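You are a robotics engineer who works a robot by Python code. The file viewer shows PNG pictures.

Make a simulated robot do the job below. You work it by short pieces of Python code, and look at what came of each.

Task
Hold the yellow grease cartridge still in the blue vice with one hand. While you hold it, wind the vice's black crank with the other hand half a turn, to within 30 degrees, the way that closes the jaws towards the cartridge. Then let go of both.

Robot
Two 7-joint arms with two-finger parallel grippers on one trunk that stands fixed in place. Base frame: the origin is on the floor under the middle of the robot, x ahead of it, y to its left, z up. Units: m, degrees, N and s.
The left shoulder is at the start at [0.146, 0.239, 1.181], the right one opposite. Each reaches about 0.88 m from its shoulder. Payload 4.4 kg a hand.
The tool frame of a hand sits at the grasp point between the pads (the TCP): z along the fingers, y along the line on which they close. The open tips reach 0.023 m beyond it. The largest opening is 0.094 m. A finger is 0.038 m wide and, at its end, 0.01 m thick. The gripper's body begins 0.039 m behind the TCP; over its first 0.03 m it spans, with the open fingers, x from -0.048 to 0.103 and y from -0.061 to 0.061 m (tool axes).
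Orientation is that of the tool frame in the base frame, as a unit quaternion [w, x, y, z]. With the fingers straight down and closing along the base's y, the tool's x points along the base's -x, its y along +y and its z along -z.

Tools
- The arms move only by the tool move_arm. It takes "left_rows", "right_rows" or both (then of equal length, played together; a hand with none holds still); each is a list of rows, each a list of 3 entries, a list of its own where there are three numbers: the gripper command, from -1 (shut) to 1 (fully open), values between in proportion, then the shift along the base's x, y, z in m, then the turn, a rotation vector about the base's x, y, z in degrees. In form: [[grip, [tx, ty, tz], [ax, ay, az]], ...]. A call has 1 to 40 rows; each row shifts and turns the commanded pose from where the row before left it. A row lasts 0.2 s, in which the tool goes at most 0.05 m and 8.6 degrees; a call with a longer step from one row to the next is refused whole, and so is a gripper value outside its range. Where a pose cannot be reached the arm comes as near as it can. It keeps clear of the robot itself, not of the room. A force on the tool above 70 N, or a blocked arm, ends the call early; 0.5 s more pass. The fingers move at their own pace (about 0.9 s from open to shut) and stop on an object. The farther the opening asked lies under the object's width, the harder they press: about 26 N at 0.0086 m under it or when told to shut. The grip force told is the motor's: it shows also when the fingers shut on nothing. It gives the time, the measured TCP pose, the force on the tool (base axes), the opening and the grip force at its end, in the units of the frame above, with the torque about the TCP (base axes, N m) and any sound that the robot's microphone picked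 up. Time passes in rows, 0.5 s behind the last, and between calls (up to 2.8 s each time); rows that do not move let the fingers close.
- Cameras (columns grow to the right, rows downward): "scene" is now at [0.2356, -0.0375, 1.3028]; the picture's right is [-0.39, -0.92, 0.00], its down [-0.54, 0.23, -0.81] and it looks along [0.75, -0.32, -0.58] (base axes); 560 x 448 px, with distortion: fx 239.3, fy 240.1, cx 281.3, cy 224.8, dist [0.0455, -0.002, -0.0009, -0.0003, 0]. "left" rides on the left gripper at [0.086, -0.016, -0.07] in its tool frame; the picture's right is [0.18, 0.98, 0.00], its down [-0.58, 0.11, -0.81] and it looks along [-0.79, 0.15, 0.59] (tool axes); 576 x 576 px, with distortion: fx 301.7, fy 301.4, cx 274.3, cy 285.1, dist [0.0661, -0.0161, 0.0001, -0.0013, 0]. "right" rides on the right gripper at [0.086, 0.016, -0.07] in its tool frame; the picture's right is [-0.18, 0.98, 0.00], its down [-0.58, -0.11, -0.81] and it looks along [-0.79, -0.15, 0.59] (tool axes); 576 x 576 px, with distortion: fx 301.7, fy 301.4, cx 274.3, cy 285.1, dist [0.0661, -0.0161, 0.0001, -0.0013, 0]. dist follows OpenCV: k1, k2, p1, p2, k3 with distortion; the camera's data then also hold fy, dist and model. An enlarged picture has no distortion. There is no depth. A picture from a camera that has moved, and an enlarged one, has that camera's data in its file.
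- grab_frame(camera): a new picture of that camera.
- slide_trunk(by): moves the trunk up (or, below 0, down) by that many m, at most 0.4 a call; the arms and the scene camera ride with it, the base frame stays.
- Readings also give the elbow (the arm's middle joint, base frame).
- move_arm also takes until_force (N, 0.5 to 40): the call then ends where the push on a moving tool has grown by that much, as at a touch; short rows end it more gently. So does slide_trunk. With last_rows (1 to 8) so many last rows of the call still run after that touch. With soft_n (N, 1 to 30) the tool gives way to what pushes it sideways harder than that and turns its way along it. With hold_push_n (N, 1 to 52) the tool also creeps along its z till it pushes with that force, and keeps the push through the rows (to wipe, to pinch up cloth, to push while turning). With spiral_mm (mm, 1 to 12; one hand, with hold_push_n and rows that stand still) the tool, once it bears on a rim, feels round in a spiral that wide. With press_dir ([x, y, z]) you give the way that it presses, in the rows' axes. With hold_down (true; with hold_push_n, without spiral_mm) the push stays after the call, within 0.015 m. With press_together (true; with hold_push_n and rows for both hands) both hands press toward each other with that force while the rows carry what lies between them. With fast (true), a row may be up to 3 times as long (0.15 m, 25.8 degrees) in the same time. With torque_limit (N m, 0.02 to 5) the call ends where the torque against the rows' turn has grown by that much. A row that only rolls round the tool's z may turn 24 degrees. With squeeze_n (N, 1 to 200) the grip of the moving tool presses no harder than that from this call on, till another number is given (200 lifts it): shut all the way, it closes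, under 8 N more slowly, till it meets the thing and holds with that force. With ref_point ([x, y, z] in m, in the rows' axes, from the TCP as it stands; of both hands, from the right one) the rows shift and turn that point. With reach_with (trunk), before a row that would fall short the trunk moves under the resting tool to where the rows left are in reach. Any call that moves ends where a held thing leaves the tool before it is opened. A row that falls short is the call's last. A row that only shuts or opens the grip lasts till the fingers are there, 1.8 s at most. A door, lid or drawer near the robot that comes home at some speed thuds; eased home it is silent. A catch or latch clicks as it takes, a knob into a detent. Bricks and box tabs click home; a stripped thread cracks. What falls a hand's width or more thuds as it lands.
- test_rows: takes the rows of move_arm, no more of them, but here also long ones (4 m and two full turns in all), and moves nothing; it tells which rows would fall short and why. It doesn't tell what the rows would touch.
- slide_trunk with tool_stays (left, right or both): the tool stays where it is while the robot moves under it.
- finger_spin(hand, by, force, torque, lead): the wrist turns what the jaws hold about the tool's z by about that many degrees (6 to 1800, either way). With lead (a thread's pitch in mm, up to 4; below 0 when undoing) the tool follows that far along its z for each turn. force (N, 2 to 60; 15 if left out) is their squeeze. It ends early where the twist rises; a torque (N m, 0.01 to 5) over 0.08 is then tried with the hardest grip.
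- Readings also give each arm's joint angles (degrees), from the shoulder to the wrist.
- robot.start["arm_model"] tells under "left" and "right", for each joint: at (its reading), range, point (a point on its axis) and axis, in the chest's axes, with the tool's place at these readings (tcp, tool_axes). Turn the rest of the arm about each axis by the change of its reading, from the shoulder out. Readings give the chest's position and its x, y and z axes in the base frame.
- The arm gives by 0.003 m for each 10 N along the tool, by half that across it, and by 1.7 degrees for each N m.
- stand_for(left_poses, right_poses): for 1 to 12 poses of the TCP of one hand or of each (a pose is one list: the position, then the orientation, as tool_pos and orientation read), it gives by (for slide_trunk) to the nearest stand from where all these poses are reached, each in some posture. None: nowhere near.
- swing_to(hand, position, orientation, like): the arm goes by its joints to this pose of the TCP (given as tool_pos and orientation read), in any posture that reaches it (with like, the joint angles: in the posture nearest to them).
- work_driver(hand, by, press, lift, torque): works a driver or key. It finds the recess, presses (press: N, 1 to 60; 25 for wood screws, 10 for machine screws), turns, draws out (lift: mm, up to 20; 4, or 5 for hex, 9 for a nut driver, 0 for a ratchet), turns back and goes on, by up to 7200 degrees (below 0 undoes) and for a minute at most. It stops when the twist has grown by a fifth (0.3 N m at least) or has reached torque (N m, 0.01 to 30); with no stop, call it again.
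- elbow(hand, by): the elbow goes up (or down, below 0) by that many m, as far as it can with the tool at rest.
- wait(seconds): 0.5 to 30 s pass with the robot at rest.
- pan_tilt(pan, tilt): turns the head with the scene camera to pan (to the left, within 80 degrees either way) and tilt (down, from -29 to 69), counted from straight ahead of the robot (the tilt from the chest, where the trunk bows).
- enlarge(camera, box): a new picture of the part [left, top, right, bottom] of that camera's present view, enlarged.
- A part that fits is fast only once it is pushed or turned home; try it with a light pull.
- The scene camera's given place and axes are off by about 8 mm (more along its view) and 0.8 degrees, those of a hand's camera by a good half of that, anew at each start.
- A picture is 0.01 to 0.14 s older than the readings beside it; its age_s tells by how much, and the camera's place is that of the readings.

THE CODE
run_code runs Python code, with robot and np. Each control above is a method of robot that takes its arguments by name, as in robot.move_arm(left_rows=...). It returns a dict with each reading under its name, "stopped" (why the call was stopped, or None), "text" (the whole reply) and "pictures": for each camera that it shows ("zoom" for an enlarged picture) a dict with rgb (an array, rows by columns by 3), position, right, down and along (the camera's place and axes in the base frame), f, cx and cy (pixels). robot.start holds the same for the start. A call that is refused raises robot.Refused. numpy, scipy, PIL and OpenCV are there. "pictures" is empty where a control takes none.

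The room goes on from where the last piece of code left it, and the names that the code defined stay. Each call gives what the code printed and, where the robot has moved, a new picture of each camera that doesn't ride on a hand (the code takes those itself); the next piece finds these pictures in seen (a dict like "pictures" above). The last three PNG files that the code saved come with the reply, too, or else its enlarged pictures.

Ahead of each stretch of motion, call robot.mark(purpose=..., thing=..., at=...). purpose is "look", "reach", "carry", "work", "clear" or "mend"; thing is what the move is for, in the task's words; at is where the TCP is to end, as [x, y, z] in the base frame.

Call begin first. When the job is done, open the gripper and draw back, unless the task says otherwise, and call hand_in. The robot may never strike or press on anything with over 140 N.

Request:
begin()

```text
The code runs in /workdir/runs/start0.
clock: 0.0
left_tool_pos: [0.5041, 0.1336, 1.0999]
left_orientation: [0.0, 0.0, 1.0, 0.0]
left_ft_force: [0.2, -0.3, 0.3]
left_torque: [-0.03, -0.02, 0.02]
left_width: 0.0938
left_gripper_force: 0.0
left_joint angles: [85.5, 59.2, -47.2, 126.4, 97.1, -105.5, 85.8]
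left_elbow: [0.4462, 0.4601, 1.167]
right_tool_pos: [0.4753, -0.2689, 1.1264]
right_orientation: [0.001, 0.0, 1.0, 0.0]
right_ft_force: [0.5, 0.6, 0.0]
right_torque: [-0.02, 0.03, -0.01]
right_width: 0.0941
right_gripper_force: 0.0
right_joint angles: [69.4, 81.6, -28.9, 131.8, -75.3, 105.3, -111.1]
right_elbow: [0.3251, -0.5649, 1.1893]
trunk travel left (down, up): [-0.181, 0.207]
chest position: [0.0995, -0.0009, 1.1725]
chest axes: [[0.9628, 0.0, -0.2704], [0.0, 1.0, 0.0], [0.2704, 0.0, 0.9628]]
head pan, tilt: [-23.0, 35.5]
at 0 s; pictures: scene
```

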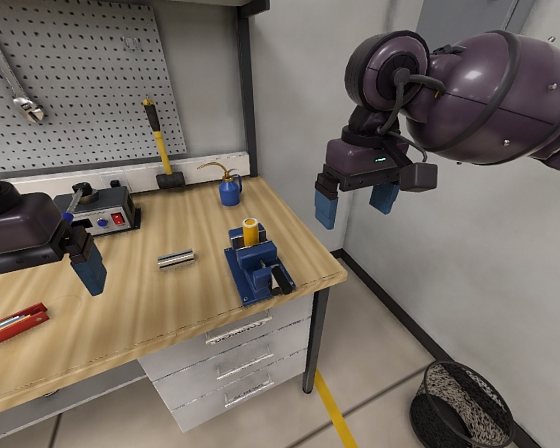

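```python
from PIL import Image
import cv2
print(robot.start.keys())
print(robot.start['pictures']['scene'].keys())
print({k:v for k,v in robot.start['pictures']['scene'].items() if k!='rgb'})
print(robot.start['arm_model'])
z=robot.enlarge(camera='scene',box=[205,205,315,315])
print(z['text'])
Z0=z['pictures']['zoom']
print({k:v for k,v in Z0.items() if k!='rgb'},Z0['rgb'].shape)
Image.fromarray(Z0['rgb']).save('z0.png')
L0=robot.grab_frame(camera='left')['pictures']['left']
R0=robot.grab_frame(camera='right')['pictures']['right']
Image.fromarray(L0['rgb']).save('l0.png');Image.fromarray(R0['rgb']).save('r0.png')
print({k:v for k,v in R0.items() if k!='rgb'})
print({k:v for k,v in L0.items() if k!='rgb'})
```

```text
dict_keys(['stopped', 'text', 'clock', 'left_tool_pos', 'left_orientation', 'left_ft_force', 'left_torque', 'left_width', 'left_gripper_force', 'left_joint angles', 'left_elbow', 'right_tool_pos', 'right_orientation', 'right_ft_force', 'right_torque', 'right_width', 'right_gripper_force', 'right_joint angles', 'right_elbow', 'trunk travel left (down, up)', 'chest position', 'chest axes', 'head pan, tilt', 'pictures', 'arm_model'])
dict_keys(['position', 'right', 'down', 'along', 'f', 'cx', 'cy', 'fy', 'dist', 'model', 'age_s', 'rgb'])
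{'position': array([ 0.2356, -0.0375,  1.3028]), 'right': array([-0.3902, -0.9207,  0.    ]), 'down': array([-0.535 ,  0.2267, -0.8139]), 'along': array([ 0.7493, -0.3176, -0.5811]), 'f': 239.3, 'cx': 281.3, 'cy': 224.8, 'fy': 240.1, 'dist': array([ 0.0455, -0.002 , -0.0009, -0.0003,  0.    ]), 'model': 'radial', 'age_s': 0.034}
{'left': {'at': [85.55, 59.19, -47.17, 126.44, 97.13, -105.55, 85.78], 'range': [[-66.0, 170.0], [-23.0, 147.0], [-147.0, 147.0], [2.0, 144.0], [-164.0, 164.0], [-115.0, 115.0], [-172.0, 172.0]], 'point': [[0.02, 0.1708, 0.0], [0.0418, 0.2388, 0.0193], [0.125, 0.3125, 0.0353], [0.3364, 0.462, 0.0869], [0.365, 0.3592, 0.1297], [0.364, 0.1334, 0.1949], [0.3789, 0.1334, 0.1419]], 'axis': [[0.0, -0.9553, -0.2955], [0.0776, -0.2946, 0.9525], [-0.7409, -0.6563, -0.1426], [0.3966, -0.2562, -0.8815], [0.0041, 0.9608, -0.2773], [-0.9601, -0.0737, -0.2697], [-0.2704, 0.0001, 0.9627]], 'slides': [False, False, False, False, False, False, False], 'tcp': [0.4078, 0.1334, 0.0389], 'tool_axes': [[-0.9627, -0.0001, -0.2704], [0.0, 1.0, -0.0001], [0.2704, -0.0001, -0.9627]]}, 'right': {'at': [69.44, 81.59, -28.93, 131.8, -75.26, 105.26, -111.12], 'range': [[-66.0, 170.0], [-23.0, 147.0], [-147.0, 147.0], [2.0, 144.0], [-164.0, 164.0], [-115.0, 115.0], [-172.0, 172.0]], 'point': [[0.02, -0.1708, 0.0], [0.0405, -0.2406, 0.0135], [0.0859, -0.3424, 0.0272], [0.2146, -0.5674, 0.0773], [0.2685, -0.4809, 0.1307], [0.3305, -0.2694, 0.2123], [0.3454, -0.2694, 0.1594]], 'axis': [[0.0, -0.9553, 0.2955], [-0.3511, -0.2767, -0.8945], [0.4046, -0.9064, 0.1216], [-0.5691, -0.1455, 0.8093], [0.2639, 0.8998, 0.3474], [-0.898, 0.3607, -0.2522], [0.2704, 0.0, -0.9628]], 'slides': [False, False, False, False, False, False, False], 'tcp': [0.3743, -0.2694, 0.0564], 'tool_axes': [[-0.9628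, 0.0004, -0.2704], [0.0004, 1.0, 0.0001], [0.2704, 0.0, -0.9628]]}}
4.08 times; it has an f, cx and cy of its own
{'position': array([ 0.2356, -0.0375,  1.3028]), 'right': array([-0.3902, -0.9207,  0.    ]), 'down': array([-0.535 ,  0.2267, -0.8139]), 'along': array([ 0.7493, -0.3176, -0.5811]), 'f': 977.2, 'cx': 366.2, 'cy': 80.4, 'age_s': 0.034} (445, 560, 3)
{'position': array([ 0.3887, -0.2537,  1.1963]), 'right': array([ 0.1842,  0.9829, -0.0012]), 'down': array([ 0.5806, -0.1078,  0.8071]), 'along': array([ 0.7932, -0.1493, -0.5905]), 'f': 301.7, 'cx': 274.3, 'cy': 285.1, 'fy': 301.4, 'dist': array([ 0.0661, -0.0161,  0.0001, -0.0013,  0.    ]), 'model': 'radial', 'age_s': 0.029}
{'position': array([0.4171, 0.1172, 1.1716]), 'right': array([-1.837e-01,  9.830e-01,  9.000e-04]), 'down': array([0.5815, 0.108 , 0.8063]), 'along': array([ 0.7925,  0.1486, -0.5915]), 'f': 301.7, 'cx': 274.3, 'cy': 285.1, 'fy': 301.4, 'dist': array([ 0.0661, -0.0161,  0.0001, -0.0013,  0.    ]), 'model': 'radial', 'age_s': 0.038}
at 0 s; pictures: z0.png, l0.png, r0.png
```

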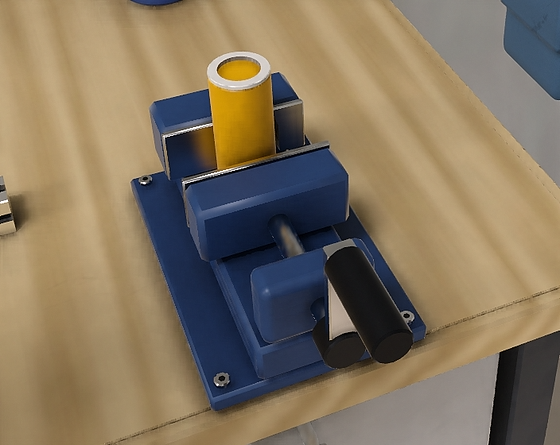

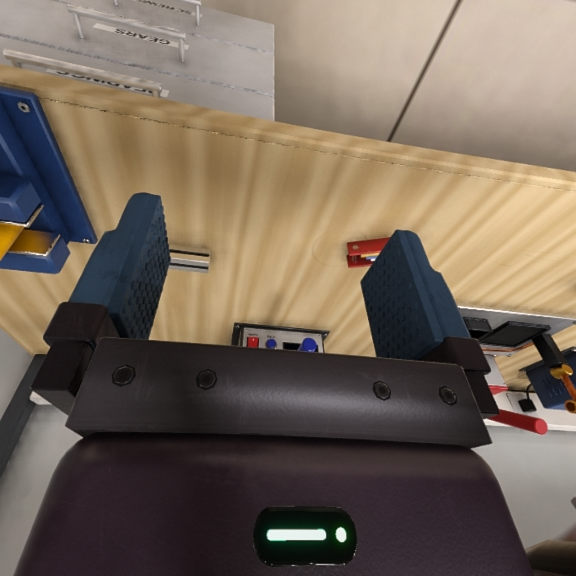

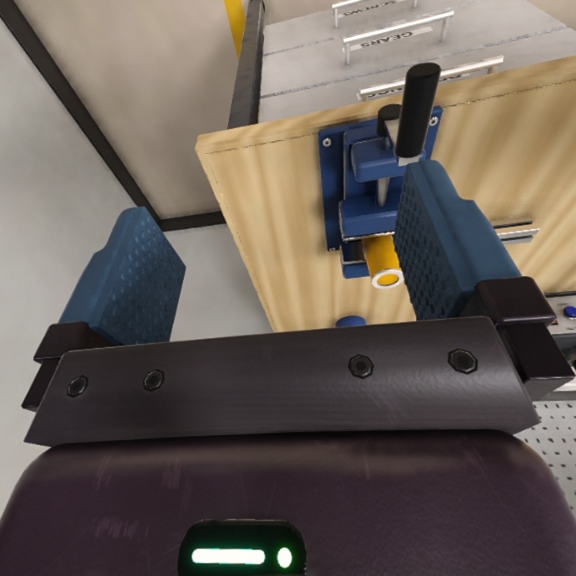

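```python
def zoom(cam,box,name):
    z=robot.enlarge(camera=cam,box=box)
    p=z['pictures']['zoom']
    Image.fromarray(p['rgb']).save(name+'.png')
    print(name,z['text'],p['rgb'].shape,{k:v for k,v in p.items() if k!='rgb'})
    return p
ZR1=zoom('right',[310,50,460,200],'zr1')
ZR2=zoom('right',[310,170,440,300],'zr2')
ZS1=zoom('scene',[240,250,305,305],'zs1')
```

```text
zr1 3.93 times; it has an f, cx and cy of its own (576, 576, 3) {'position': array([ 0.3887, -0.2537,  1.1963]), 'right': array([ 0.1842,  0.9829, -0.0012]), 'down': array([ 0.5806, -0.1078,  0.8071]), 'along': array([ 0.7932, -0.1493, -0.5905]), 'f': 1185.1, 'cx': -136.8, 'cy': 898.9, 'age_s': 0.029}
zr2 4.47 times; it has an f, cx and cy of its own (576, 576, 3) {'position': array([ 0.3887, -0.2537,  1.1963]), 'right': array([ 0.1842,  0.9829, -0.0012]), 'down': array([ 0.5806, -0.1078,  0.8071]), 'along': array([ 0.7932, -0.1493, -0.5905]), 'f': 1347.2, 'cx': -155.3, 'cy': 509.4, 'age_s': 0.029}
zs1 8.16 times; it has an f, cx and cy of its own (445, 560, 3) {'position': array([ 0.2356, -0.0375,  1.3028]), 'right': array([-0.3902, -0.9207,  0.    ]), 'down': array([-0.535 ,  0.2267, -0.8139]), 'along': array([ 0.7493, -0.3176, -0.5811]), 'f': 1953.1, 'cx': 351.5, 'cy': -204.5, 'age_s': 0.034}
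at 0 s; pictures: zr1.png, zr2.png, zs1.png
```

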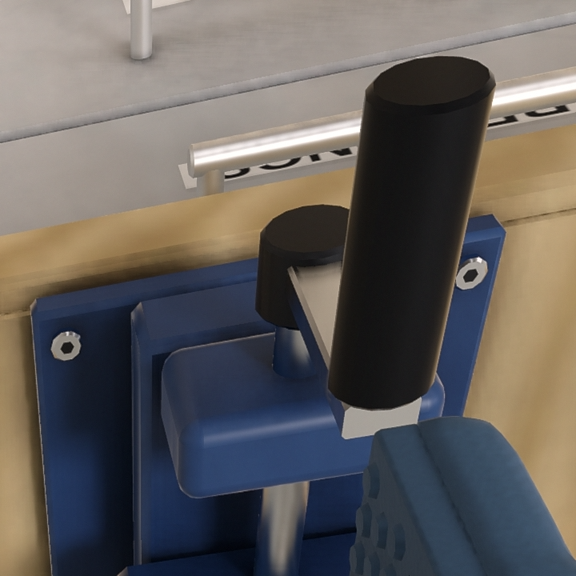

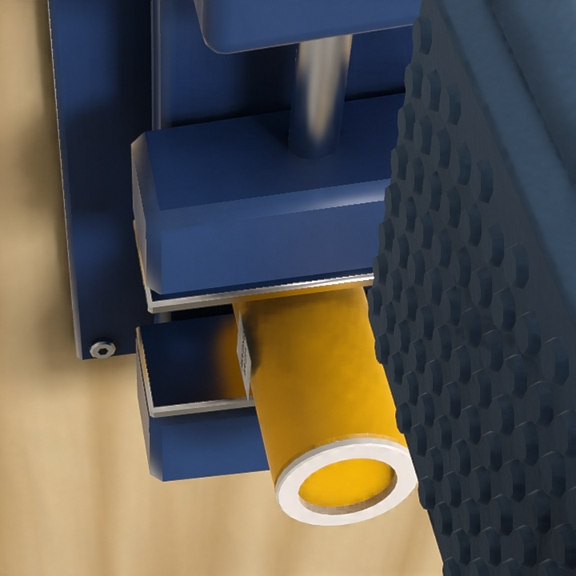

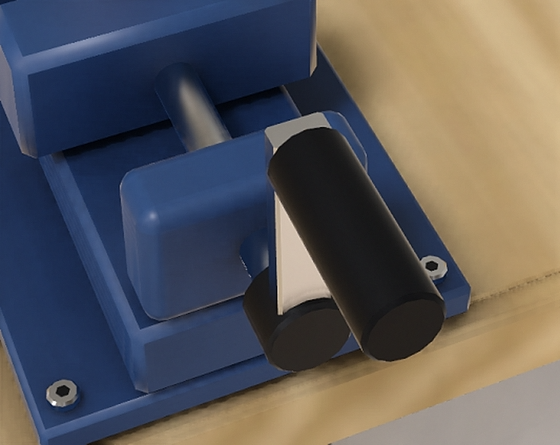

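```python
np.set_printoptions(precision=4,suppress=True)
def ray(p,u,v):
    if 'dist' in p:
        K=np.array([[p['f'],0,p['cx']],[0,p['fy'],p['cy']],[0,0,1]])
        x,y=cv2.undistortPoints(np.array([[[u,v]]],float),K,np.array(p['dist']))[0,0]
    else:
        x=(u-p['cx'])/p['f'];y=(v-p['cy'])/p['f']
    d=np.array(p['along'])+x*np.array(p['right'])+y*np.array(p['down'])
    return np.array(p['position']),d/np.linalg.norm(d)
def tri(*obs):
    A=np.zeros((3,3));b=np.zeros(3);rs=[ray(*o) for o in obs]
    for o,d in rs:
        M=np.eye(3)-np.outer(d,d);A+=M;b+=M@o
    X=np.linalg.solve(A,b)
    return X,[round(np.linalg.norm(np.cross(X-o,d)),4) for o,d in rs]
def proj(p,X):
    X=np.atleast_2d(X)-np.array(p['position'])
    c=np.stack([X@p['right'],X@p['down'],X@p['along']],1)
    if 'dist' in p:
        K=np.array([[p['f'],0,p['cx']],[0,p['fy'],p['cy']],[0,0,1]])
        return cv2.projectPoints(c,np.zeros(3),np.zeros(3),K,np.array(p['dist']))[0][:,0]
    return np.stack([p['cx']+p['f']*c[:,0]/c[:,2],p['cy']+p['f']*c[:,1]/c[:,2]],1)
print('cart top',tri((Z0,239,68),(ZR2,346,481)))
print('handle end',tri((ZS1,405,329),(ZR1,430,81)))
print('hub end',tri((ZS1,308,340),(ZR1,312,228)))
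print('bolt NL',tri((ZS1,61,392),(ZR1,471,274)),tri((ZS1,61,392),(ZR1,471,274),(L0,24,107)),tri((ZR1,471,274),(L0,24,107)))
print('bolt NR',tri((ZS1,433,266),(ZR1,66,347)))
print('bolt FL',tri((Z0,145,180),(L0,87,241)))
print('arm top far -y corner',tri((ZS1,323,112),(ZR1,343,438)))
print('near jaw plate -y top',tri((Z0,329,145),(ZR2,150,310)))
print('far jaw plate -y top',tri((Z0,302,101),(ZR2,151,412)))
ZL1=zoom('left',[0,80,200,280],'zl1')
ZS2=zoom('scene',[222,210,282,265],'zs2')
```

```text
cart top (array([ 0.7406, -0.1632,  0.945 ]), [np.float64(0.0005), np.float64(0.0005)])
handle end (array([ 0.4984, -0.1644,  0.9416]), [np.float64(0.0031), np.float64(0.0031)])
hub end (array([ 0.5587, -0.1636,  0.8693]), [np.float64(0.0031), np.float64(0.0031)])
bolt NL (array([ 0.6036, -0.1022,  0.825 ]), [np.float64(0.0023), np.float64(0.0023)]) (array([ 0.6061, -0.1031,  0.8295]), [np.float64(0.0031), np.float64(0.0066), np.float64(0.0092)]) (array([ 0.6066, -0.1042,  0.8311]), [np.float64(0.0078), np.float64(0.0078)])
bolt NR (array([ 0.6082, -0.2256,  0.8191]), [np.float64(0.0029), np.float64(0.0029)])
bolt FL (array([ 0.797 , -0.0989,  0.8354]), [np.float64(0.0066), np.float64(0.0066)])
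arm top far -y corner (array([ 0.5695, -0.172 ,  0.9442]), [np.float64(0.0017), np.float64(0.0017)])
near jaw plate -y top (array([ 0.718 , -0.2144,  0.8833]), [np.float64(0.0006), np.float64(0.0006)])
far jaw plate -y top (array([ 0.7705, -0.2142,  0.8838]), [np.float64(0.0), np.float64(0.0)])
zl1 2.96 times; it has an f, cx and cy of its own (576, 576, 3) {'position': array([0.4171, 0.1172, 1.1716]), 'right': array([-0.1837,  0.983 ,  0.0009]), 'down': array([0.5815, 0.108 , 0.8063]), 'along': array([ 0.7925,  0.1486, -0.5915]), 'f': 893.3, 'cx': 783.4, 'cy': 590.5, 'age_s': 0.038}
zs2 8.13 times; it has an f, cx and cy of its own (445, 560, 3) {'position': array([ 0.2356, -0.0375,  1.3028]), 'right': array([-0.3902, -0.9207,  0.    ]), 'down': array([-0.535 ,  0.2267, -0.8139]), 'along': array([ 0.7493, -0.3176, -0.5811]), 'f': 1944.9, 'cx': 517.4, 'cy': 119.9, 'age_s': 0.034}
at 0 s; pictures: zl1.png, zs2.png
```

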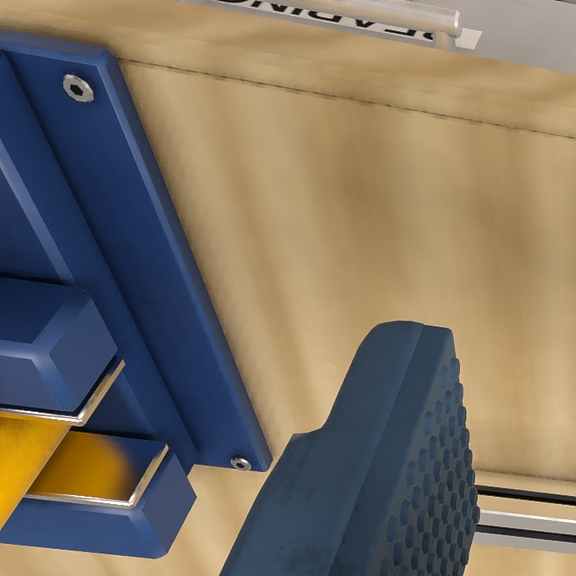

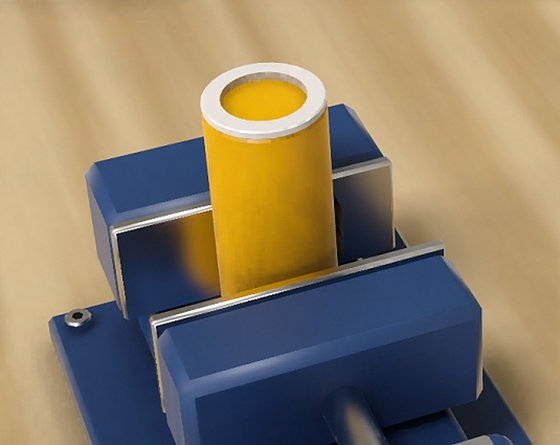

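```python
from scipy.spatial.transform import Rotation as Rot
from scipy.optimize import least_squares
def up(p,box,name,s=3):
    im=Image.fromarray(p['rgb']).crop(box).resize(((box[2]-box[0])*s,(box[3]-box[1])*s),Image.BICUBIC)
    a=(np.array(im)/255.)**0.55*255
    Image.fromarray(a.astype(np.uint8)).save(name+'.png')
up(ZS1,[220,100,480,400],'a',3)
up(ZR1,[230,40,520,450],'b',2)
ZS3=zoom('scene',[190,255,360,385],'zs3')
```

```text
zs3 3.32 times; it has an f, cx and cy of its own (445, 560, 3) {'position': array([ 0.2356, -0.0375,  1.3028]), 'right': array([-0.3902, -0.9207,  0.    ]), 'down': array([-0.535 ,  0.2267, -0.8139]), 'along': array([ 0.7493, -0.3176, -0.5811]), 'f': 793.4, 'cx': 300.3, 'cy': -87.1, 'age_s': 0.034}
at 0 s; pictures: a.png, b.png, zs3.png
```

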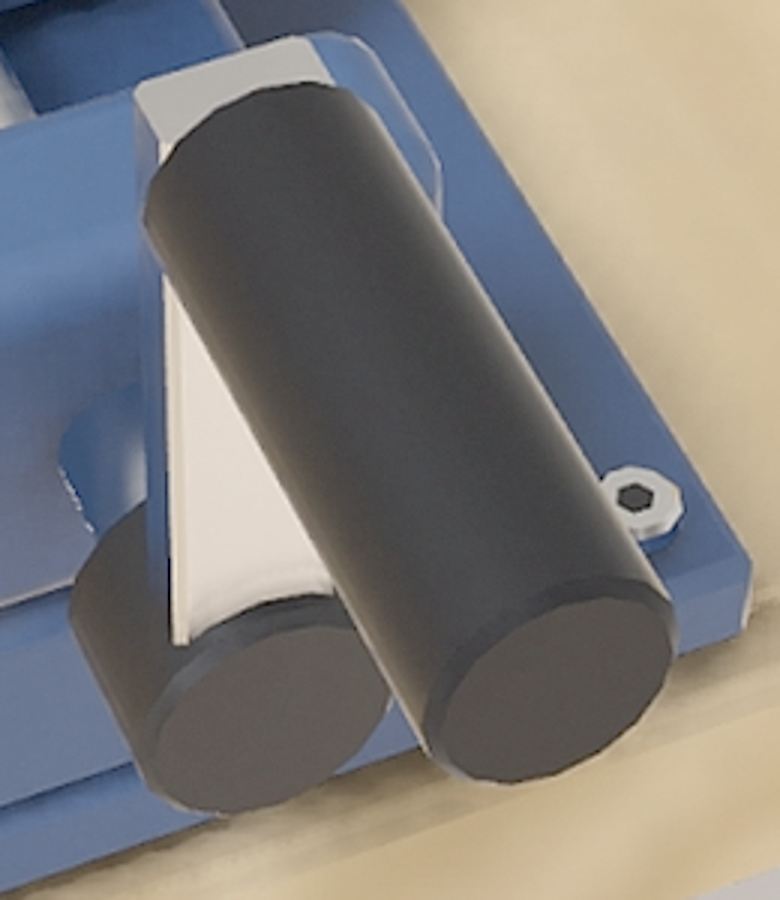

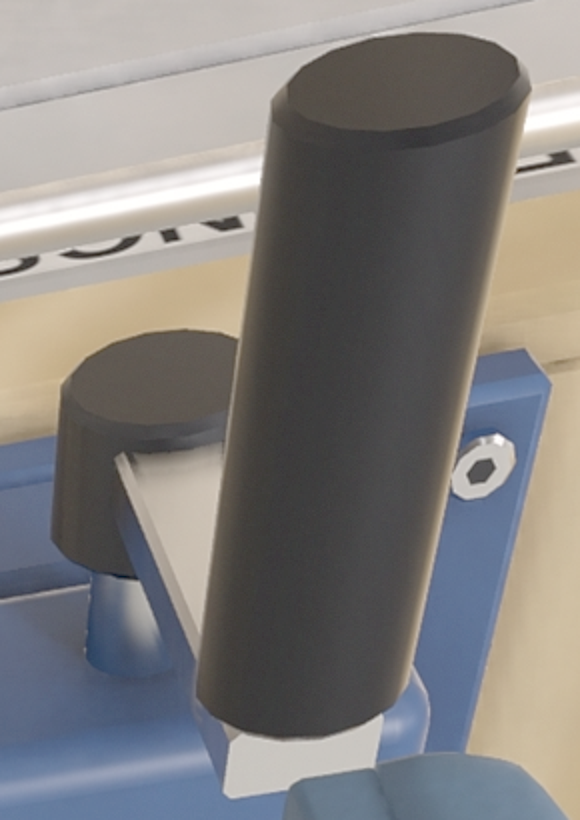

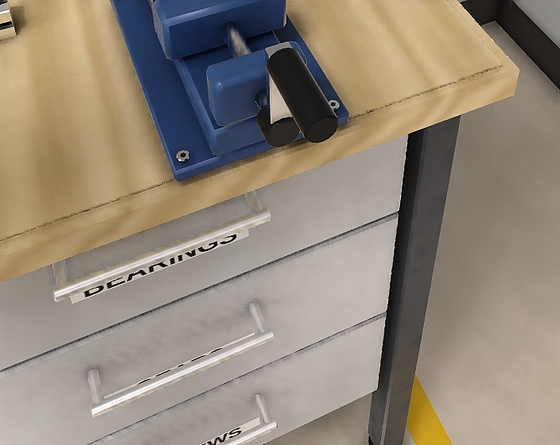

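```python
def corr(p,e):
    q=dict(p);B=np.stack([p['right'],p['down'],p['along']],1)
    U,_,Vt=np.linalg.svd(B);B=U@Vt
    q['position']=np.array(p['position'])+B@e[:3]
    B2=B@Rot.from_rotvec(e[3:]).as_matrix()
    q['right'],q['down'],q['along']=B2.T
    return q
OBS=[('cart','s',ZS2,264,98),('cart','r',ZR2,346,483),
('hend','s',ZS1,220+555/3,100+690/3),('hend','r',ZR1,230+403/2,40+82/2),
('hub','s',ZS1,220+273/3,100+719/3),('hub','r',ZR1,230+169/2,40+377/2),
('bNL','s',ZS1,61,392),('bNL','r',ZR1,470.5,275),('bNL','l',ZL1,77,90),
('bNR','s',ZS1,432,266),('bNR','r',ZR1,66,347),
('bFL','s',ZS2,77,316),('bFL','l',ZL1,240,464),('bFR','r',ZR2,102,350),
('armR','s',ZS1,322,112),('armR','r',ZR1,343,438),
('njR','s',ZS2,442,241),('njR','r',ZR2,150,312),('fjR','s',ZS2,388,157),('fjR','r',ZR2,151,416),
('njL','s',ZS2,151,316),('njL','l',ZL1,80,424),('fjL','s',ZS2,112,227),('fjL','l',ZL1,133,506),
('dhR','s',ZS3,269,215),('dhR','r',ZR1,191,160),('dhL','s',ZS3,55,295),('dhL','l',ZL1,461,22),('dhL','r',R0,502,60),
('corner','s',ZS3,518,69),('corner','r',R0,195,147),
('d2R','s',ZS3,272,336),('d2R','r',R0,343,41),('d2L','s',ZS3,92,412),('d2L','r',R0,453,13),('d2L','l',L0,186,37),
]
def bundle(OBS,verbose=True):
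    names=sorted({o[0] for o in OBS})
    X0=np.array([tri(*[o[2:] for o in OBS if o[0]==n])[0] for n in names])
    ci={'s':0,'r':1,'l':2}
    sig=np.array([[.005,.005,.008]+[np.radians(.55)]*3,[.003,.003,.004]+[np.radians(.3)]*3,[.003,.003,.004]+[np.radians(.3)]*3])
    def res(x,det=False):
        E=x[:18].reshape(3,6);yaw=x[18];P=dict(zip(names,x[19:].reshape(-1,3)))
        r=[]
        for n,c,p,u,v in OBS:
            s=1.0 if 'dist' in p else max(1.5,p['f']/900)
            d=(proj(corr(p,E[ci[c]]),P[n])[0]-[u,v])
            if det and np.abs(d).max()>2*s:print('  big',n,c,d)
            r+=list(d/s)
        r+=list((E/sig).ravel())
        ax=np.array([np.cos(yaw),np.sin(yaw),0]);ay=np.array([-ax[1],ax[0],0])
        t=.0005
        for a,b in [('bNL','bNR'),('bFL','bFR'),('njL','njR'),('fjL','fjR')]:
            r+=[(P[a]-P[b])@ax/t,(P[a]-P[b])[2]/t,((P[a]+P[b])/2-P['hub'])@ay/t]
        r+=[(P['bNL']-P['bFL'])[2]/t,(P['njL']-P['fjL'])[2]/t,(P['bNL']-P['bFL'])@ay/t]
        return np.array(r)
    s=least_squares(res,np.r_[np.zeros(19),X0.ravel()],x_scale=.01,loss='soft_l1',f_scale=2)
    res(s.x,True)
    sd=np.sqrt(np.diag(np.linalg.inv(s.jac.T@s.jac)))
    E=s.x[:18].reshape(3,6);P=dict(zip(names,s.x[19:].reshape(-1,3)))
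    if verbose:
        print('cost',s.cost,'yaw',np.degrees(s.x[18]),np.degrees(sd[18]));print(E[:,:3],np.degrees(E[:,3:]))
        for n,d in zip(names,sd[19:].reshape(-1,3)):print(n,P[n],d)
    return dict(zip('srl',E)),s.x[18],P
E,yaw,P=bundle(OBS)
print('cart dia',126/ZS2['f']*((P['cart']-ZS2['position'])@ZS2['along']),'handle dia',131/ZR1['f']*((P['hend']-ZR1['position'])@ZR1['along']))
```

```text
cost 9.006437639470544 yaw 0.1989384765721809 0.25312592275617246
[[ 0.0027 -0.003  -0.0038]
 [ 0.0016  0.0026  0.0077]
 [ 0.0009 -0.0039 -0.005 ]] [[ 0.3307  0.2779  0.2096]
 [-0.3032 -0.0537 -0.0308]
 [ 0.3003 -0.1097  0.133 ]]
armR [ 0.57   -0.1762  0.9519] [0.0047 0.0027 0.0049]
bFL [ 0.8017 -0.1066  0.8313] [0.0078 0.0028 0.0065]
bFR [ 0.8021 -0.2274  0.8313] [0.0078 0.0036 0.0065]
bNL [ 0.6067 -0.1073  0.8313] [0.0052 0.0026 0.0064]
bNR [ 0.607  -0.2283  0.8312] [0.0052 0.0033 0.0064]
cart [ 0.7348 -0.1676  0.955 ] [0.0067 0.0029 0.0051]
corner [ 0.5936 -0.3962  0.8122] [0.0066 0.0064 0.0095]
d2L [0.6075 0.0047 0.5255] [0.0063 0.0034 0.0129]
d2R [ 0.6103 -0.1712  0.5173] [0.0068 0.0036 0.0142]
dhL [0.6075 0.0039 0.7198] [0.0056 0.0029 0.0085]
dhR [ 0.6087 -0.1721  0.7186] [0.0058 0.0031 0.0089]
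fjL [ 0.7605 -0.1174  0.9001] [0.007  0.0028 0.0056]
fjR [ 0.7609 -0.217   0.9002] [0.007  0.0034 0.0056]
hend [ 0.5016 -0.1686  0.9465] [0.0041 0.0027 0.0049]
hub [ 0.5596 -0.168   0.8783] [0.0047 0.0028 0.0057]
njL [ 0.7097 -0.1182  0.9003] [0.0064 0.0027 0.0056]
njR [ 0.7099 -0.2171  0.9002] [0.0064 0.0033 0.0056]
cart dia 0.040003731463485986 handle dia 0.024798975162546068
at 0 s; pictures: none, as the robot has not moved
```

```python
AM=robot.start['arm_model']
CP=np.array(robot.start['chest position']);CA=np.array(robot.start['chest axes']).T
def fk(h,q,CP=CP,CA=CA):
    m=AM[h];R=np.eye(3);t=np.zeros(3);pts=[]
    for i in range(7):
        p=np.array(m['point'][i]);a=np.array(m['axis'][i]);a=a/np.linalg.norm(a)
        pts.append(CP+CA@(R@p+t))
        Ri=Rot.from_rotvec(a*np.radians(q[i]-m['at'][i])).as_matrix()
        t=R@(p-Ri@p)+t;R=R@Ri
    return CP+CA@(R@np.array(m['tcp'])+t),CA@R@np.array(m['tool_axes']).T,np.array(pts)
print(fk('left',AM['left']['at']))
def ik(h,pos,R,q0,w=0.0005,**k):
    rg=np.array(AM[h]['range'])
    def r(q):
        p,Rr,_=fk(h,q,**k)
        return np.r_[(p-pos)*10,Rot.from_matrix(Rr@R.T).as_rotvec()*3,w*(q-q0)]
    s=least_squares(r,np.clip(q0,rg[:,0]+3.1,rg[:,1]-3.1),bounds=(rg[:,0]+3,rg[:,1]-3))
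    return s.x,np.linalg.norm(s.fun[:3])/10,np.degrees(np.linalg.norm(s.fun[3:6])/3)
def q2R(q):return Rot.from_quat([q[1],q[2],q[3],q[0]]).as_matrix()
def R2q(R):
    q=Rot.from_matrix(R).as_quat();return [float(q[3]),*map(float,q[:3])]
def side(az,tilt,camup=True):
    a,t=np.radians([az,tilt]);z=np.array([np.cos(a)*np.cos(t),np.sin(a)*np.cos(t),-np.sin(t)])
    x=np.array([np.cos(a)*np.sin(t),np.sin(a)*np.sin(t),np.cos(t)])*(1 if camup else -1)
    return np.stack([x,np.cross(z,x),z],1)
def track(h,q,p1,R1,n=8):
    p0,R0_,_=fk(h,q);rv=Rot.from_matrix(R1@R0_.T).as_rotvec()
    for s in np.linspace(0,1,n+1)[1:]:
        q,e1,e2=ik(h,p0+(p1-p0)*s,Rot.from_rotvec(rv*s).as_matrix()@R0_,q)
    return q,e1,e2
qL=np.array(AM['left']['at']);qR=np.array(AM['right']['at'])
for camup in (True,False):
  for az in (-90,-70,-50):
    for tilt in (20,40,60):
        q,e1,e2=track('left',qL,np.array([.737,-.166,.93]),side(az,tilt,camup))
        pts=fk('left',q)[2]
        print(camup,az,tilt,q.round(0),round(e1,4),round(e2,1),pts[3],pts[5])
```

```text
(array([0.5026, 0.1325, 1.0997]), array([[-1.    , -0.    ,  0.    ],
       [-0.0001,  1.    , -0.0001],
       [-0.    , -0.0001, -1.    ]]), array([[0.1188, 0.1699, 1.1671],
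       [0.145 , 0.2379, 1.1798],
       [0.2294, 0.3116, 1.1727],
       [0.4469, 0.4611, 1.1652],
       [0.486 , 0.3583, 1.1987],
       [0.5027, 0.1325, 1.2617],
       [0.5027, 0.1325, 1.2067]]))
True -90 20 [ 74.  10. -38.  53. 104. -53. 111.] 0.0 0.0 [0.4653 0.2021 0.9862] [ 0.737  -0.0137  0.9854]
True -90 40 [ 81.  12. -46.  54.  90. -59. 129.] 0.0 0.0 [0.4856 0.1972 1.0266] [ 0.737  -0.0419  1.0341]
True -90 60 [ 88.  10. -53.  48.  81. -70. 138.] 0.0 0.0 [0.4966 0.1653 1.0687] [ 0.737  -0.085   1.0703]
True -70 20 [ 68.  13. -40.  68.  76. -35. 144.] 0.0 0.0 [0.4462 0.227  0.9543] [ 0.6849 -0.0229  0.9854]
True -70 40 [ 76.  14. -46.  66.  67. -51. 160.] 0.0 0.0 [0.4755 0.2179 1.002 ] [ 0.6945 -0.0493  1.0341]
True -70 60 [ 86.  12. -53.  58.  68. -66. 165.] 0.0 0.0 [0.4946 0.1822 1.0538] [ 0.7093 -0.0898  1.0703]
True -50 20 [ 57.  -1. -24.  76.  30. -41. 169.] 0.0 0.0 [0.3849 0.1693 0.8963] [ 0.6391 -0.0493  0.9854]
True -50 40 [ 62.  -6. -17.  72.  22. -65. 169.] 0.0 0.0 [0.398  0.1307 0.922 ] [ 0.6572 -0.0709  1.0341]
True -50 60 [ 71.  -9. -12.  62.  17. -83. 169.] 0.0 0.0 [0.4208 0.0962 0.9673] [ 0.6849 -0.1039  1.0703]
False -90 20 [ 73.  10. -37.  53. 102. -54. -68.] 0.0001 0.0 [0.4632 0.1996 0.9833] [ 0.7369 -0.0137  0.9855]
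False -90 40 [ 81.  13. -47.  54.  91. -58. -51.] 0.0 0.0 [0.4871 0.1989 1.0295] [ 0.7369 -0.0419  1.0342]
False -90 60 [ 90.  11. -56.  48.  84. -68. -42.] 0.0 0.0 [0.4993 0.1678 1.0757] [ 0.7369 -0.085   1.0704]
False -70 20 [ 73.  18. -53.  68.  86. -26. -33.] 0.0001 0.0 [0.4691 0.2489 0.9895] [ 0.6848 -0.023   0.9855]
False -70 40 [ 81.  18. -58.  66.  75. -43. -16.] 0.0 0.0 [0.4917 0.2322 1.0351] [ 0.6945 -0.0494  1.0342]
False -70 60 [ 89.  14. -60.  58.  75. -62. -13.] 0.0 0.0 [0.5024 0.1887 1.0745] [ 0.7092 -0.0899  1.0704]
False -50 20 [ 77.  21. -65.  77.  21. -25.  47.] 0.0 0.0 [0.4816 0.2585 1.0138] [ 0.6391 -0.0494  0.9855]
False -50 40 [ 85.  21. -67.  73.  49. -41.  28.] 0.0 0.0 [0.4997 0.2375 1.056 ] [ 0.6572 -0.0709  1.0342]
False -50 60 [ 90.  15. -65.  63.  64. -61.  16.] 0.0 0.0 [0.505  0.1925 1.0817] [ 0.6849 -0.104   1.0703]
at 0 s; pictures: none, as the robot has not moved
```

```python
def Rx(d):return Rot.from_rotvec([np.radians(d),0,0]).as_matrix()
hubc=np.array([.527,-.167,.876]);rad=.069
for roll0 in (-180,-135,-90,-45,0,45,90,135):
    R1=Rx(roll0)@side(0,0,True)
    q,e1,e2=track('right',qR,hubc+[0,0,rad],R1,12)
    print('roll0',roll0,'cam dir',R1[:,0].round(2),q.round(0),round(e1,4),round(e2,1),fk('right',q)[2][3])
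    for a in (45,90,135,180):
        q,e1,e2=track('right',q,hubc+Rx(a)@[0,0,rad],Rx(a)@R1,3)
        print('    ',a,q.round(0),round(e1,4),round(e2,1),fk('right',q)[2][3])
```

```text
roll0 -180 cam dir [ 0.  0. -1.] [ 124.   24. -144.  134. -161.  112.  -12.] 0.0394 8.9 [ 0.5078 -0.2036  1.2863]
     45 [ 120.   28. -144.  133. -161.  112.   32.] 0.0594 13.8 [ 0.5132 -0.2353  1.2694]
     90 [ 113.   27. -144.  127. -161.  112.   78.] 0.069 17.1 [ 0.5204 -0.2418  1.2213]
     135 [ 107.   22. -144.  119. -161.  112.  123.] 0.0635 16.8 [ 0.5214 -0.2227  1.1716]
     180 [ 105.   16. -144.  115. -161.  112.  169.] 0.0494 13.3 [ 0.517  -0.1895  1.1491]
roll0 -135 cam dir [ 0.    0.71 -0.71] [  -2.  -20.   -1.  133. -161.   27. -169.] 0.0138 4.1 [ 0.0425 -0.1187  0.8218]
     45 [  -1.  -20.    5.  133. -158.   29. -128.] 0.0 0.0 [ 0.0482 -0.1203  0.8199]
     90 [  -2.  -20.   10.  126. -139.   25.  -99.] 0.0 0.0 [ 0.0416 -0.1231  0.8204]
     135 [  -4.  -20.    8.  119. -124.   18.  -71.] 0.0 0.0 [ 0.0309 -0.1221  0.8234]
     180 [  -6.  -20.    0.  114. -117.   10.  -35.] 0.0 0.0 [ 0.022  -0.1182  0.8272]
roll0 -90 cam dir [0. 1. 0.] [  -2.  -20.   -2.  133. -161.   26. -126.] 0.0121 3.6 [ 0.0406 -0.117   0.8228]
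     45 [  -1.  -20.    5.  133. -158.   29.  -83.] 0.0 0.0 [ 0.0482 -0.1203  0.8199]
     90 [  -2.  -20.   10.  126. -139.   25.  -54.] 0.0 0.0 [ 0.0416 -0.1231  0.8204]
     135 [  -4.  -20.    8.  119. -124.   18.  -26.] 0.0 0.0 [ 0.0309 -0.1221  0.8234]
     180 [  -6.  -20.    0.  114. -117.   10.   10.] 0.0 0.0 [ 0.022  -0.1182  0.8272]
roll0 -45 cam dir [0.   0.71 0.71] [  -2.  -20.   -2.  133. -161.   26.  -81.] 0.0121 3.6 [ 0.0406 -0.117   0.8228]
     45 [  -1.  -20.    5.  133. -158.   29.  -38.] 0.0 0.0 [ 0.0482 -0.1203  0.8199]
     90 [  -2.  -20.   10.  126. -139.   25.   -9.] 0.0 0.0 [ 0.0416 -0.1231  0.8204]
     135 [  -4.  -20.    8.  119. -124.   18.   19.] 0.0 0.0 [ 0.0309 -0.1221  0.8234]
     180 [  -6.  -20.    0.  114. -118.   10.   55.] 0.0 0.0 [ 0.022  -0.1182  0.8272]
roll0 0 cam dir [0. 0. 1.] [  -2.  -20.   -2.  133. -161.   26.  -36.] 0.0121 3.6 [ 0.0406 -0.117   0.8228]
     45 [  -1.  -20.    5.  133. -158.   29.    8.] 0.0 0.0 [ 0.0482 -0.1203  0.8199]
     90 [  -2.  -20.   10.  126. -139.   25.   36.] 0.0 0.0 [ 0.0416 -0.1231  0.8204]
     135 [  -4.  -20.    8.  119. -124.   18.   64.] 0.0 0.0 [ 0.0309 -0.1221  0.8234]
     180 [  -6.  -20.    0.  114. -118.   10.  100.] 0.0 0.0 [ 0.022  -0.1182  0.8272]
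roll0 45 cam dir [ 0.   -0.71  0.71] [ 124.   24. -144.  134. -161.  112. -147.] 0.0394 8.9 [ 0.5078 -0.2036  1.2862]
     45 [ 120.   28. -144.  133. -161.  112. -103.] 0.0594 13.8 [ 0.5132 -0.2353  1.2693]
     90 [ 113.   27. -144.  127. -161.  112.  -57.] 0.069 17.1 [ 0.5204 -0.2418  1.2213]
     135 [ 107.   22. -144.  119. -161.  112.  -12.] 0.0635 16.8 [ 0.5214 -0.2227  1.1716]
     180 [ 106.   16. -144.  115. -161.  112.   34.] 0.0494 13.3 [ 0.517  -0.1895  1.1492]
roll0 90 cam dir [ 0. -1.  0.] [ 124.   24. -144.  134. -161.  112. -102.] 0.0394 8.9 [ 0.5078 -0.2036  1.2863]
     45 [ 120.   28. -144.  133. -161.  112.  -58.] 0.0594 13.8 [ 0.5132 -0.2353  1.2694]
     90 [ 113.   27. -144.  127. -161.  112.  -12.] 0.069 17.1 [ 0.5204 -0.2418  1.2213]
     135 [ 107.   22. -144.  119. -161.  112.   33.] 0.0635 16.8 [ 0.5214 -0.2227  1.1716]
     180 [ 105.   16. -144.  115. -161.  112.   79.] 0.0494 13.3 [ 0.517  -0.1895  1.1492]
roll0 135 cam dir [ 0.   -0.71 -0.71] [ 124.   24. -144.  134. -161.  112.  -57.] 0.0394 8.9 [ 0.5078 -0.2036  1.2863]
     45 [ 120.   28. -144.  133. -161.  112.  -13.] 0.0594 13.8 [ 0.5132 -0.2353  1.2694]
     90 [ 113.   27. -144.  127. -161.  112.   33.] 0.069 17.1 [ 0.5204 -0.2418  1.2213]
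     135 [ 107.   22. -144.  119. -161.  112.   78.] 0.0635 16.8 [ 0.5214 -0.2227  1.1716]
     180 [ 105.   16. -144.  115. -161.  112.  124.] 0.0494 13.3 [ 0.517  -0.1895  1.1491]
at 0 s; pictures: none, as the robot has not moved
```

```python
def ikfix(h,pos,R,q0,j,val,**k):
    def r(q):
        p,Rr,_=fk(h,q,**k)
        return np.r_[(p-pos)*10,Rot.from_matrix(Rr@R.T).as_rotvec()*3,.05*(q[j]-val)]
    s=least_squares(r,q0)
    return s.x,np.linalg.norm(s.fun)
R1=side(0,0,True)
for nm,pos,RR in [('pre',hubc+[-.07,0,rad],R1),('0',hubc+[0,0,rad],R1),('90',hubc+[0,-rad,0],Rx(90)@R1),('180',hubc-[0,0,rad],Rx(180)@R1)]:
    q=np.array([-2,-20,-2,133,-161,26,-36.+(0 if nm=='pre' else float(nm))])
    for j2 in (-20,-10,0,10,20,30,45,60,75):
        q,e=ikfix('right',pos,RR,q,1,j2)
        print(nm,q.round(0),round(e,4),fk('right',q)[2][3])
poses=[list(hubc+Rx(a)@[0,0,rad])+R2q(Rx(a)@R1) for a in (0,45,90,135,180)]
print(robot.stand_for(right_poses=poses)['text'])
poses2=poses+[list(hubc+[-.06,0,rad])+R2q(R1),list(hubc+[-.06,0,-rad])+R2q(Rx(180)@R1)]
print(robot.stand_for(right_poses=poses2)['text'])
print(robot.stand_for(right_poses=poses2,left_poses=[[.737,-.166,.93]+R2q(side(-80,30))]*7)['text'])
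```

```text
pre [ -17.  -20.  -13.  141. -172.   24.  -29.] 0.0 [-0.0343 -0.1096  0.8517]
pre [ -14.  -10.  -16.  141. -194.   24.   -2.] 0.0 [-0.0329 -0.1711  0.8312]
pre [ -11.    0.  -20.  142. -212.   29.   21.] 0.0 [-0.021  -0.2347  0.8183]
pre [  -7.   10.  -24.  142. -224.   36.   38.] 0.0 [ 0.0017 -0.2983  0.8139]
pre [  -2.   20.  -29.  142. -231.   45.   51.] 0.0 [ 0.0353 -0.3596  0.8189]
pre [   4.   30.  -35.  142. -234.   55.   61.] 0.0 [ 0.0804 -0.4163  0.8343]
pre [  18.   45.  -50.  143. -236.   73.   74.] 0.0 [ 0.1745 -0.4864  0.8821]
pre [  56.   59.  -90.  144. -231.  102.   97.] 0.072 [ 0.351  -0.5093  1.0125]
pre [  56.   68.  -90.  147. -230.   94.  102.] 0.5444 [ 0.3285 -0.5456  1.0548]
0 [  -2.  -20.   -6.  134. -178.   28.  -23.] 0.0 [ 0.0444 -0.1151  0.8227]
0 [  -0.  -10.  -10.  134. -194.   29.    0.] 0.0 [ 0.0476 -0.1754  0.8049]
0 [   2.    0.  -15.  134. -208.   33.   20.] 0.0 [ 0.0596 -0.2374  0.796 ]
0 [   5.   10.  -19.  134. -217.   39.   36.] 0.0 [ 0.0803 -0.2992  0.7969]
0 [   9.   20.  -25.  134. -223.   46.   49.] 0.0 [ 0.11   -0.3586  0.8082]
0 [  14.   30.  -32.  135. -226.   55.   60.] 0.0 [ 0.1487 -0.4133  0.8309]
0 [  26.   45.  -46.  135. -227.   70.   76.] 0.0 [ 0.2268 -0.4807  0.8908]
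0 [  65.   60.  -90.  136. -220.   97.  104.] 0.019 [ 0.386  -0.4989  1.0499]
0 [  65.   68.  -90.  139. -220.   90.  108.] 0.5246 [ 0.3618 -0.5328  1.0845]
90 [  -2.  -20.   10.  126. -139.   25.   36.] 0.0 [ 0.0416 -0.1231  0.8204]
90 [  -3.  -10.    3.  126. -157.   19.   60.] 0.0 [ 0.0289 -0.1829  0.8077]
90 [  -3.    0.   -3.  126. -185.   17.   94.] 0.0 [ 0.0258 -0.2446  0.803 ]
90 [  -2.   10.   -8.  126. -211.   21.  126.] 0.0 [ 0.0324 -0.3065  0.8065]
90 [  -1.   20.  -14.  126. -225.   28.  147.] 0.0 [ 0.0486 -0.3665  0.8182]
90 [   3.   30.  -21.  127. -232.   36.  161.] 0.0 [ 0.0748 -0.4226  0.8383]
90 [  10.   45.  -34.  127. -236.   51.  176.] 0.0 [ 0.134  -0.4948  0.8853]
90 [  28.   60.  -57.  128. -235.   70.  191.] 0.0 [ 0.229  -0.5436  0.9616]
90 [  55.   71.  -90.  130. -230.   84.  207.] 0.3155 [ 0.3198 -0.5542  1.0641]
180 [  -6.  -20.    0.  114. -118.   10.  100.] 0.0 [ 0.022  -0.1182  0.8272]
180 [  -5.  -10.   -7.  114. -200.    4.  189.] 0.0 [ 0.0181 -0.1774  0.8116]
180 [  -3.   -0.  -14.  114. -248.   13.  243.] 0.0 [ 0.0254 -0.2386  0.8032]
180 [  -0.   10.  -21.  115. -253.   24.  255.] 0.0 [ 0.0444 -0.2999  0.8027]
180 [   4.   20.  -28.  115. -252.   35.  262.] 0.0 [ 0.0758 -0.3588  0.8111]
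180 [  10.   30.  -38.  115. -250.   47.  268.] 0.0 [ 0.1212 -0.413   0.8299]
180 [  28.   45.  -61.  116. -243.   70.  280.] 0.0 [ 0.2308 -0.4765  0.8887]
180 [  52.   55.  -90.  119. -233.   87.  294.] 0.3417 [ 0.3408 -0.4964  0.981 ]
180 [  52.   62.  -90.  123. -233.   82.  296.] 0.8917 [ 0.3283 -0.5266  1.0137]
by: 0.0
by: 0.0
by: 0.0
at 0 s; pictures: scene
```

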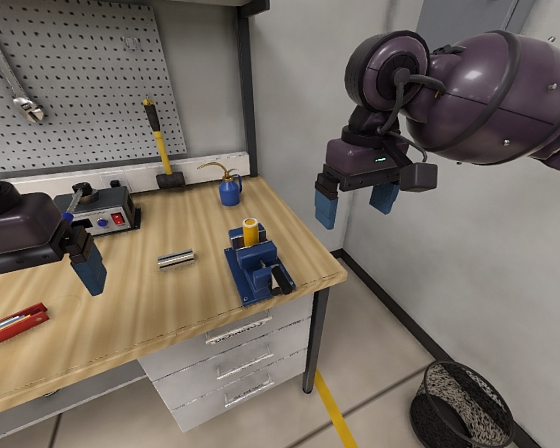

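```python
def ease(n):
    t=np.linspace(0,1,n+1);v=np.minimum(1,np.minimum((np.arange(n)+.7)/3,(n-np.arange(n)-.3)/3))
    return np.r_[0,np.cumsum(v)]/v.sum()
def rows_from(poses,grips):
    rows=[]
    for (p0,A),(p1,B),g in zip(poses[:-1],poses[1:],grips):
        rows.append([float(g),[float(x) for x in p1-p0],[float(x) for x in np.degrees(Rot.from_matrix(B@A.T).as_rotvec())]])
    return rows
def line(p0,A,p1,B,n,g0,g1=None):
    g1=g0 if g1 is None else g1
    rv=Rot.from_matrix(B@A.T).as_rotvec();s=ease(n)
    return rows_from([(p0+(p1-p0)*k,Rot.from_rotvec(rv*k).as_matrix()@A) for k in s],g0+(g1-g0)*s[1:])
st=robot.start
RL=side(-80,30)
gL=np.array([.736,-.167,.936])
preL=gL-RL[:,2]*.075
rowsL=line(np.array(st['left_tool_pos']),q2R(st['left_orientation']),preL,RL,18,1)
print(preL,max(np.linalg.norm(r[2]) for r in rowsL))
print(robot.test_rows(left_rows=rowsL+line(preL,RL,gL,RL,6,1))['text'])
preR=np.array([.455,-.195,.975])
qt,e=ikfix('right',preR,R1,np.array([4,30,-35,142,-54,-55,-119.]),1,30);print(qt,e)
for s in np.linspace(0,1,11):
    p,R,pts=fk('right',qR+(qt-qR)*s);print(round(s,1),p,R[:,2].round(2),'cam',p+R@[.103,0,-.07],'elbow',pts[3])
```

```text
[ 0.7247 -0.103   0.9735] 7.295344809016945
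every row is in reach
[   1.6064   30.      -27.8793  147.4895  -45.3785  -52.89   -126.2573] 2.4642314361429757e-08
0.0 [ 0.4751 -0.2703  1.1256] [ 0.  0. -1.] cam [ 0.3721 -0.2703  1.1956] elbow [ 0.327  -0.5683  1.1889]
0.1 [ 0.4631 -0.2098  1.0842] [-0.09  0.31 -0.95] cam [ 0.3671 -0.24    1.1577] elbow [ 0.3349 -0.5626  1.1457]
0.2 [ 0.4445 -0.1541  1.0629] [-0.18  0.6  -0.78] cam [ 0.3557 -0.2088  1.1309] elbow [ 0.3344 -0.5557  1.1001]
0.3 [ 0.4279 -0.1087  1.0597] [-0.21  0.82 -0.53] cam [ 0.3426 -0.1796  1.1163] elbow [ 0.3251 -0.5472  1.0538]
0.4 [ 0.4196 -0.078   1.069 ] [-0.16  0.96 -0.22] cam [ 0.3323 -0.1553  1.1128] elbow [ 0.3073 -0.5369  1.0085]
0.5 [ 0.4226 -0.0645  1.0822] [-0.01  1.    0.07] cam [ 0.3286 -0.1386  1.1168] elbow [ 0.2813 -0.5243  0.9658]
0.6 [ 0.4356 -0.0687  1.0902] [0.22 0.93 0.31] cam [ 0.3331 -0.1313  1.1233] elbow [ 0.2479 -0.5092  0.9273]
0.7 [ 0.4532 -0.0885  1.0853] [0.49 0.76 0.43] cam [ 0.345  -0.1343  1.1267] elbow [ 0.2084 -0.4914  0.8943]
0.8 [ 0.4676 -0.12    1.0635] [0.74 0.53 0.41] cam [ 0.361  -0.1472  1.1219] elbow [ 0.164  -0.4706  0.868 ]
0.9 [ 0.4704 -0.1576  1.0252] [0.93 0.26 0.25] cam [ 0.3762 -0.1684  1.1059] elbow [ 0.1162 -0.4468  0.8491]
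1.0 [ 0.455 -0.195  0.975] [ 1. -0.  0.] cam [ 0.385 -0.195  1.078] elbow [ 0.0668 -0.4198  0.8381]
at 0 s; pictures: scene
```

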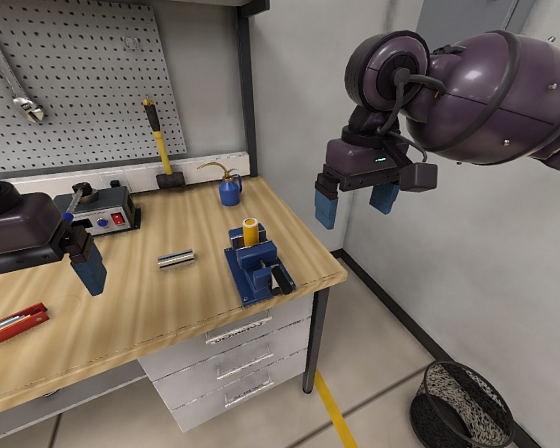

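```python
robot.mark(purpose='reach',thing='yellow grease cartridge',at=[float(x) for x in gL])
st=robot.move_arm(left_rows=rowsL)
print(st['text'])
L1=robot.grab_frame(camera='left')['pictures']['left']
Image.fromarray(L1['rgb']).resize((1152,1152),Image.BICUBIC).save('l1.png')
for n in P: print(n,proj(corr(L1,E['l']),P[n])[0]*2)
```

```text
clock: 4.2
left_tool_pos: [0.7228, -0.1026, 0.9744]
left_orientation: [0.322, 0.662, -0.557, 0.384]
left_ft_force: [-0.2, 0.2, 0.1]
left_torque: [-0.01, 0.02, -0.01]
left_width: 0.0938
left_gripper_force: 0.0
left_joint angles: [72.7, 25.0, -44.9, 76.5, 87.6, -48.4, 143.7]
left_elbow: [0.4731, 0.2946, 1.0052]
right_tool_pos: [0.4751, -0.2691, 1.1264]
right_orientation: [0.001, 0.0, 1.0, 0.0]
right_ft_force: [0.4, 0.4, 0.0]
right_torque: [0.02, 0.0, 0.02]
right_width: 0.0941
right_gripper_force: 0.1
right_joint angles: [69.3, 81.5, -29.0, 131.7, -75.4, 105.2, -111.2]
right_elbow: [0.3293, -0.5653, 1.1914]
left joints allow a turn about the tool's z of: [310.0, -30.0]
trunk travel left (down, up): [-0.181, 0.207]
chest position: [0.0993, -0.0005, 1.1739]
chest axes: [[0.9634, 0.0, -0.2682], [0.0, 1.0, 0.0], [0.2682, 0.0, 0.9634]]
head pan, tilt: [-23.0, 35.5]
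armR [1151.9603  476.6377]
bFL [311.6097 545.3909]
bFR [397.4655 280.9888]
bNL [748.3446 667.4846]
bNR [802.9364 418.4834]
cart [558.3575 303.1484]
corner [874.059 147.001]
d2L [561.4376 770.3069]
d2R [603.6741 586.1369]
dhL [619.201  840.1673]
dhR [682.5586 559.9646]
fjL [407.3118 517.2155]
fjR [493.1884 230.8372]
hend [1338.8026  577.0795]
hub [952.5707 554.0534]
njL [564.0201 560.737 ]
njR [637.9451 283.788 ]
at 4 s; pictures: scene, l1.png
```

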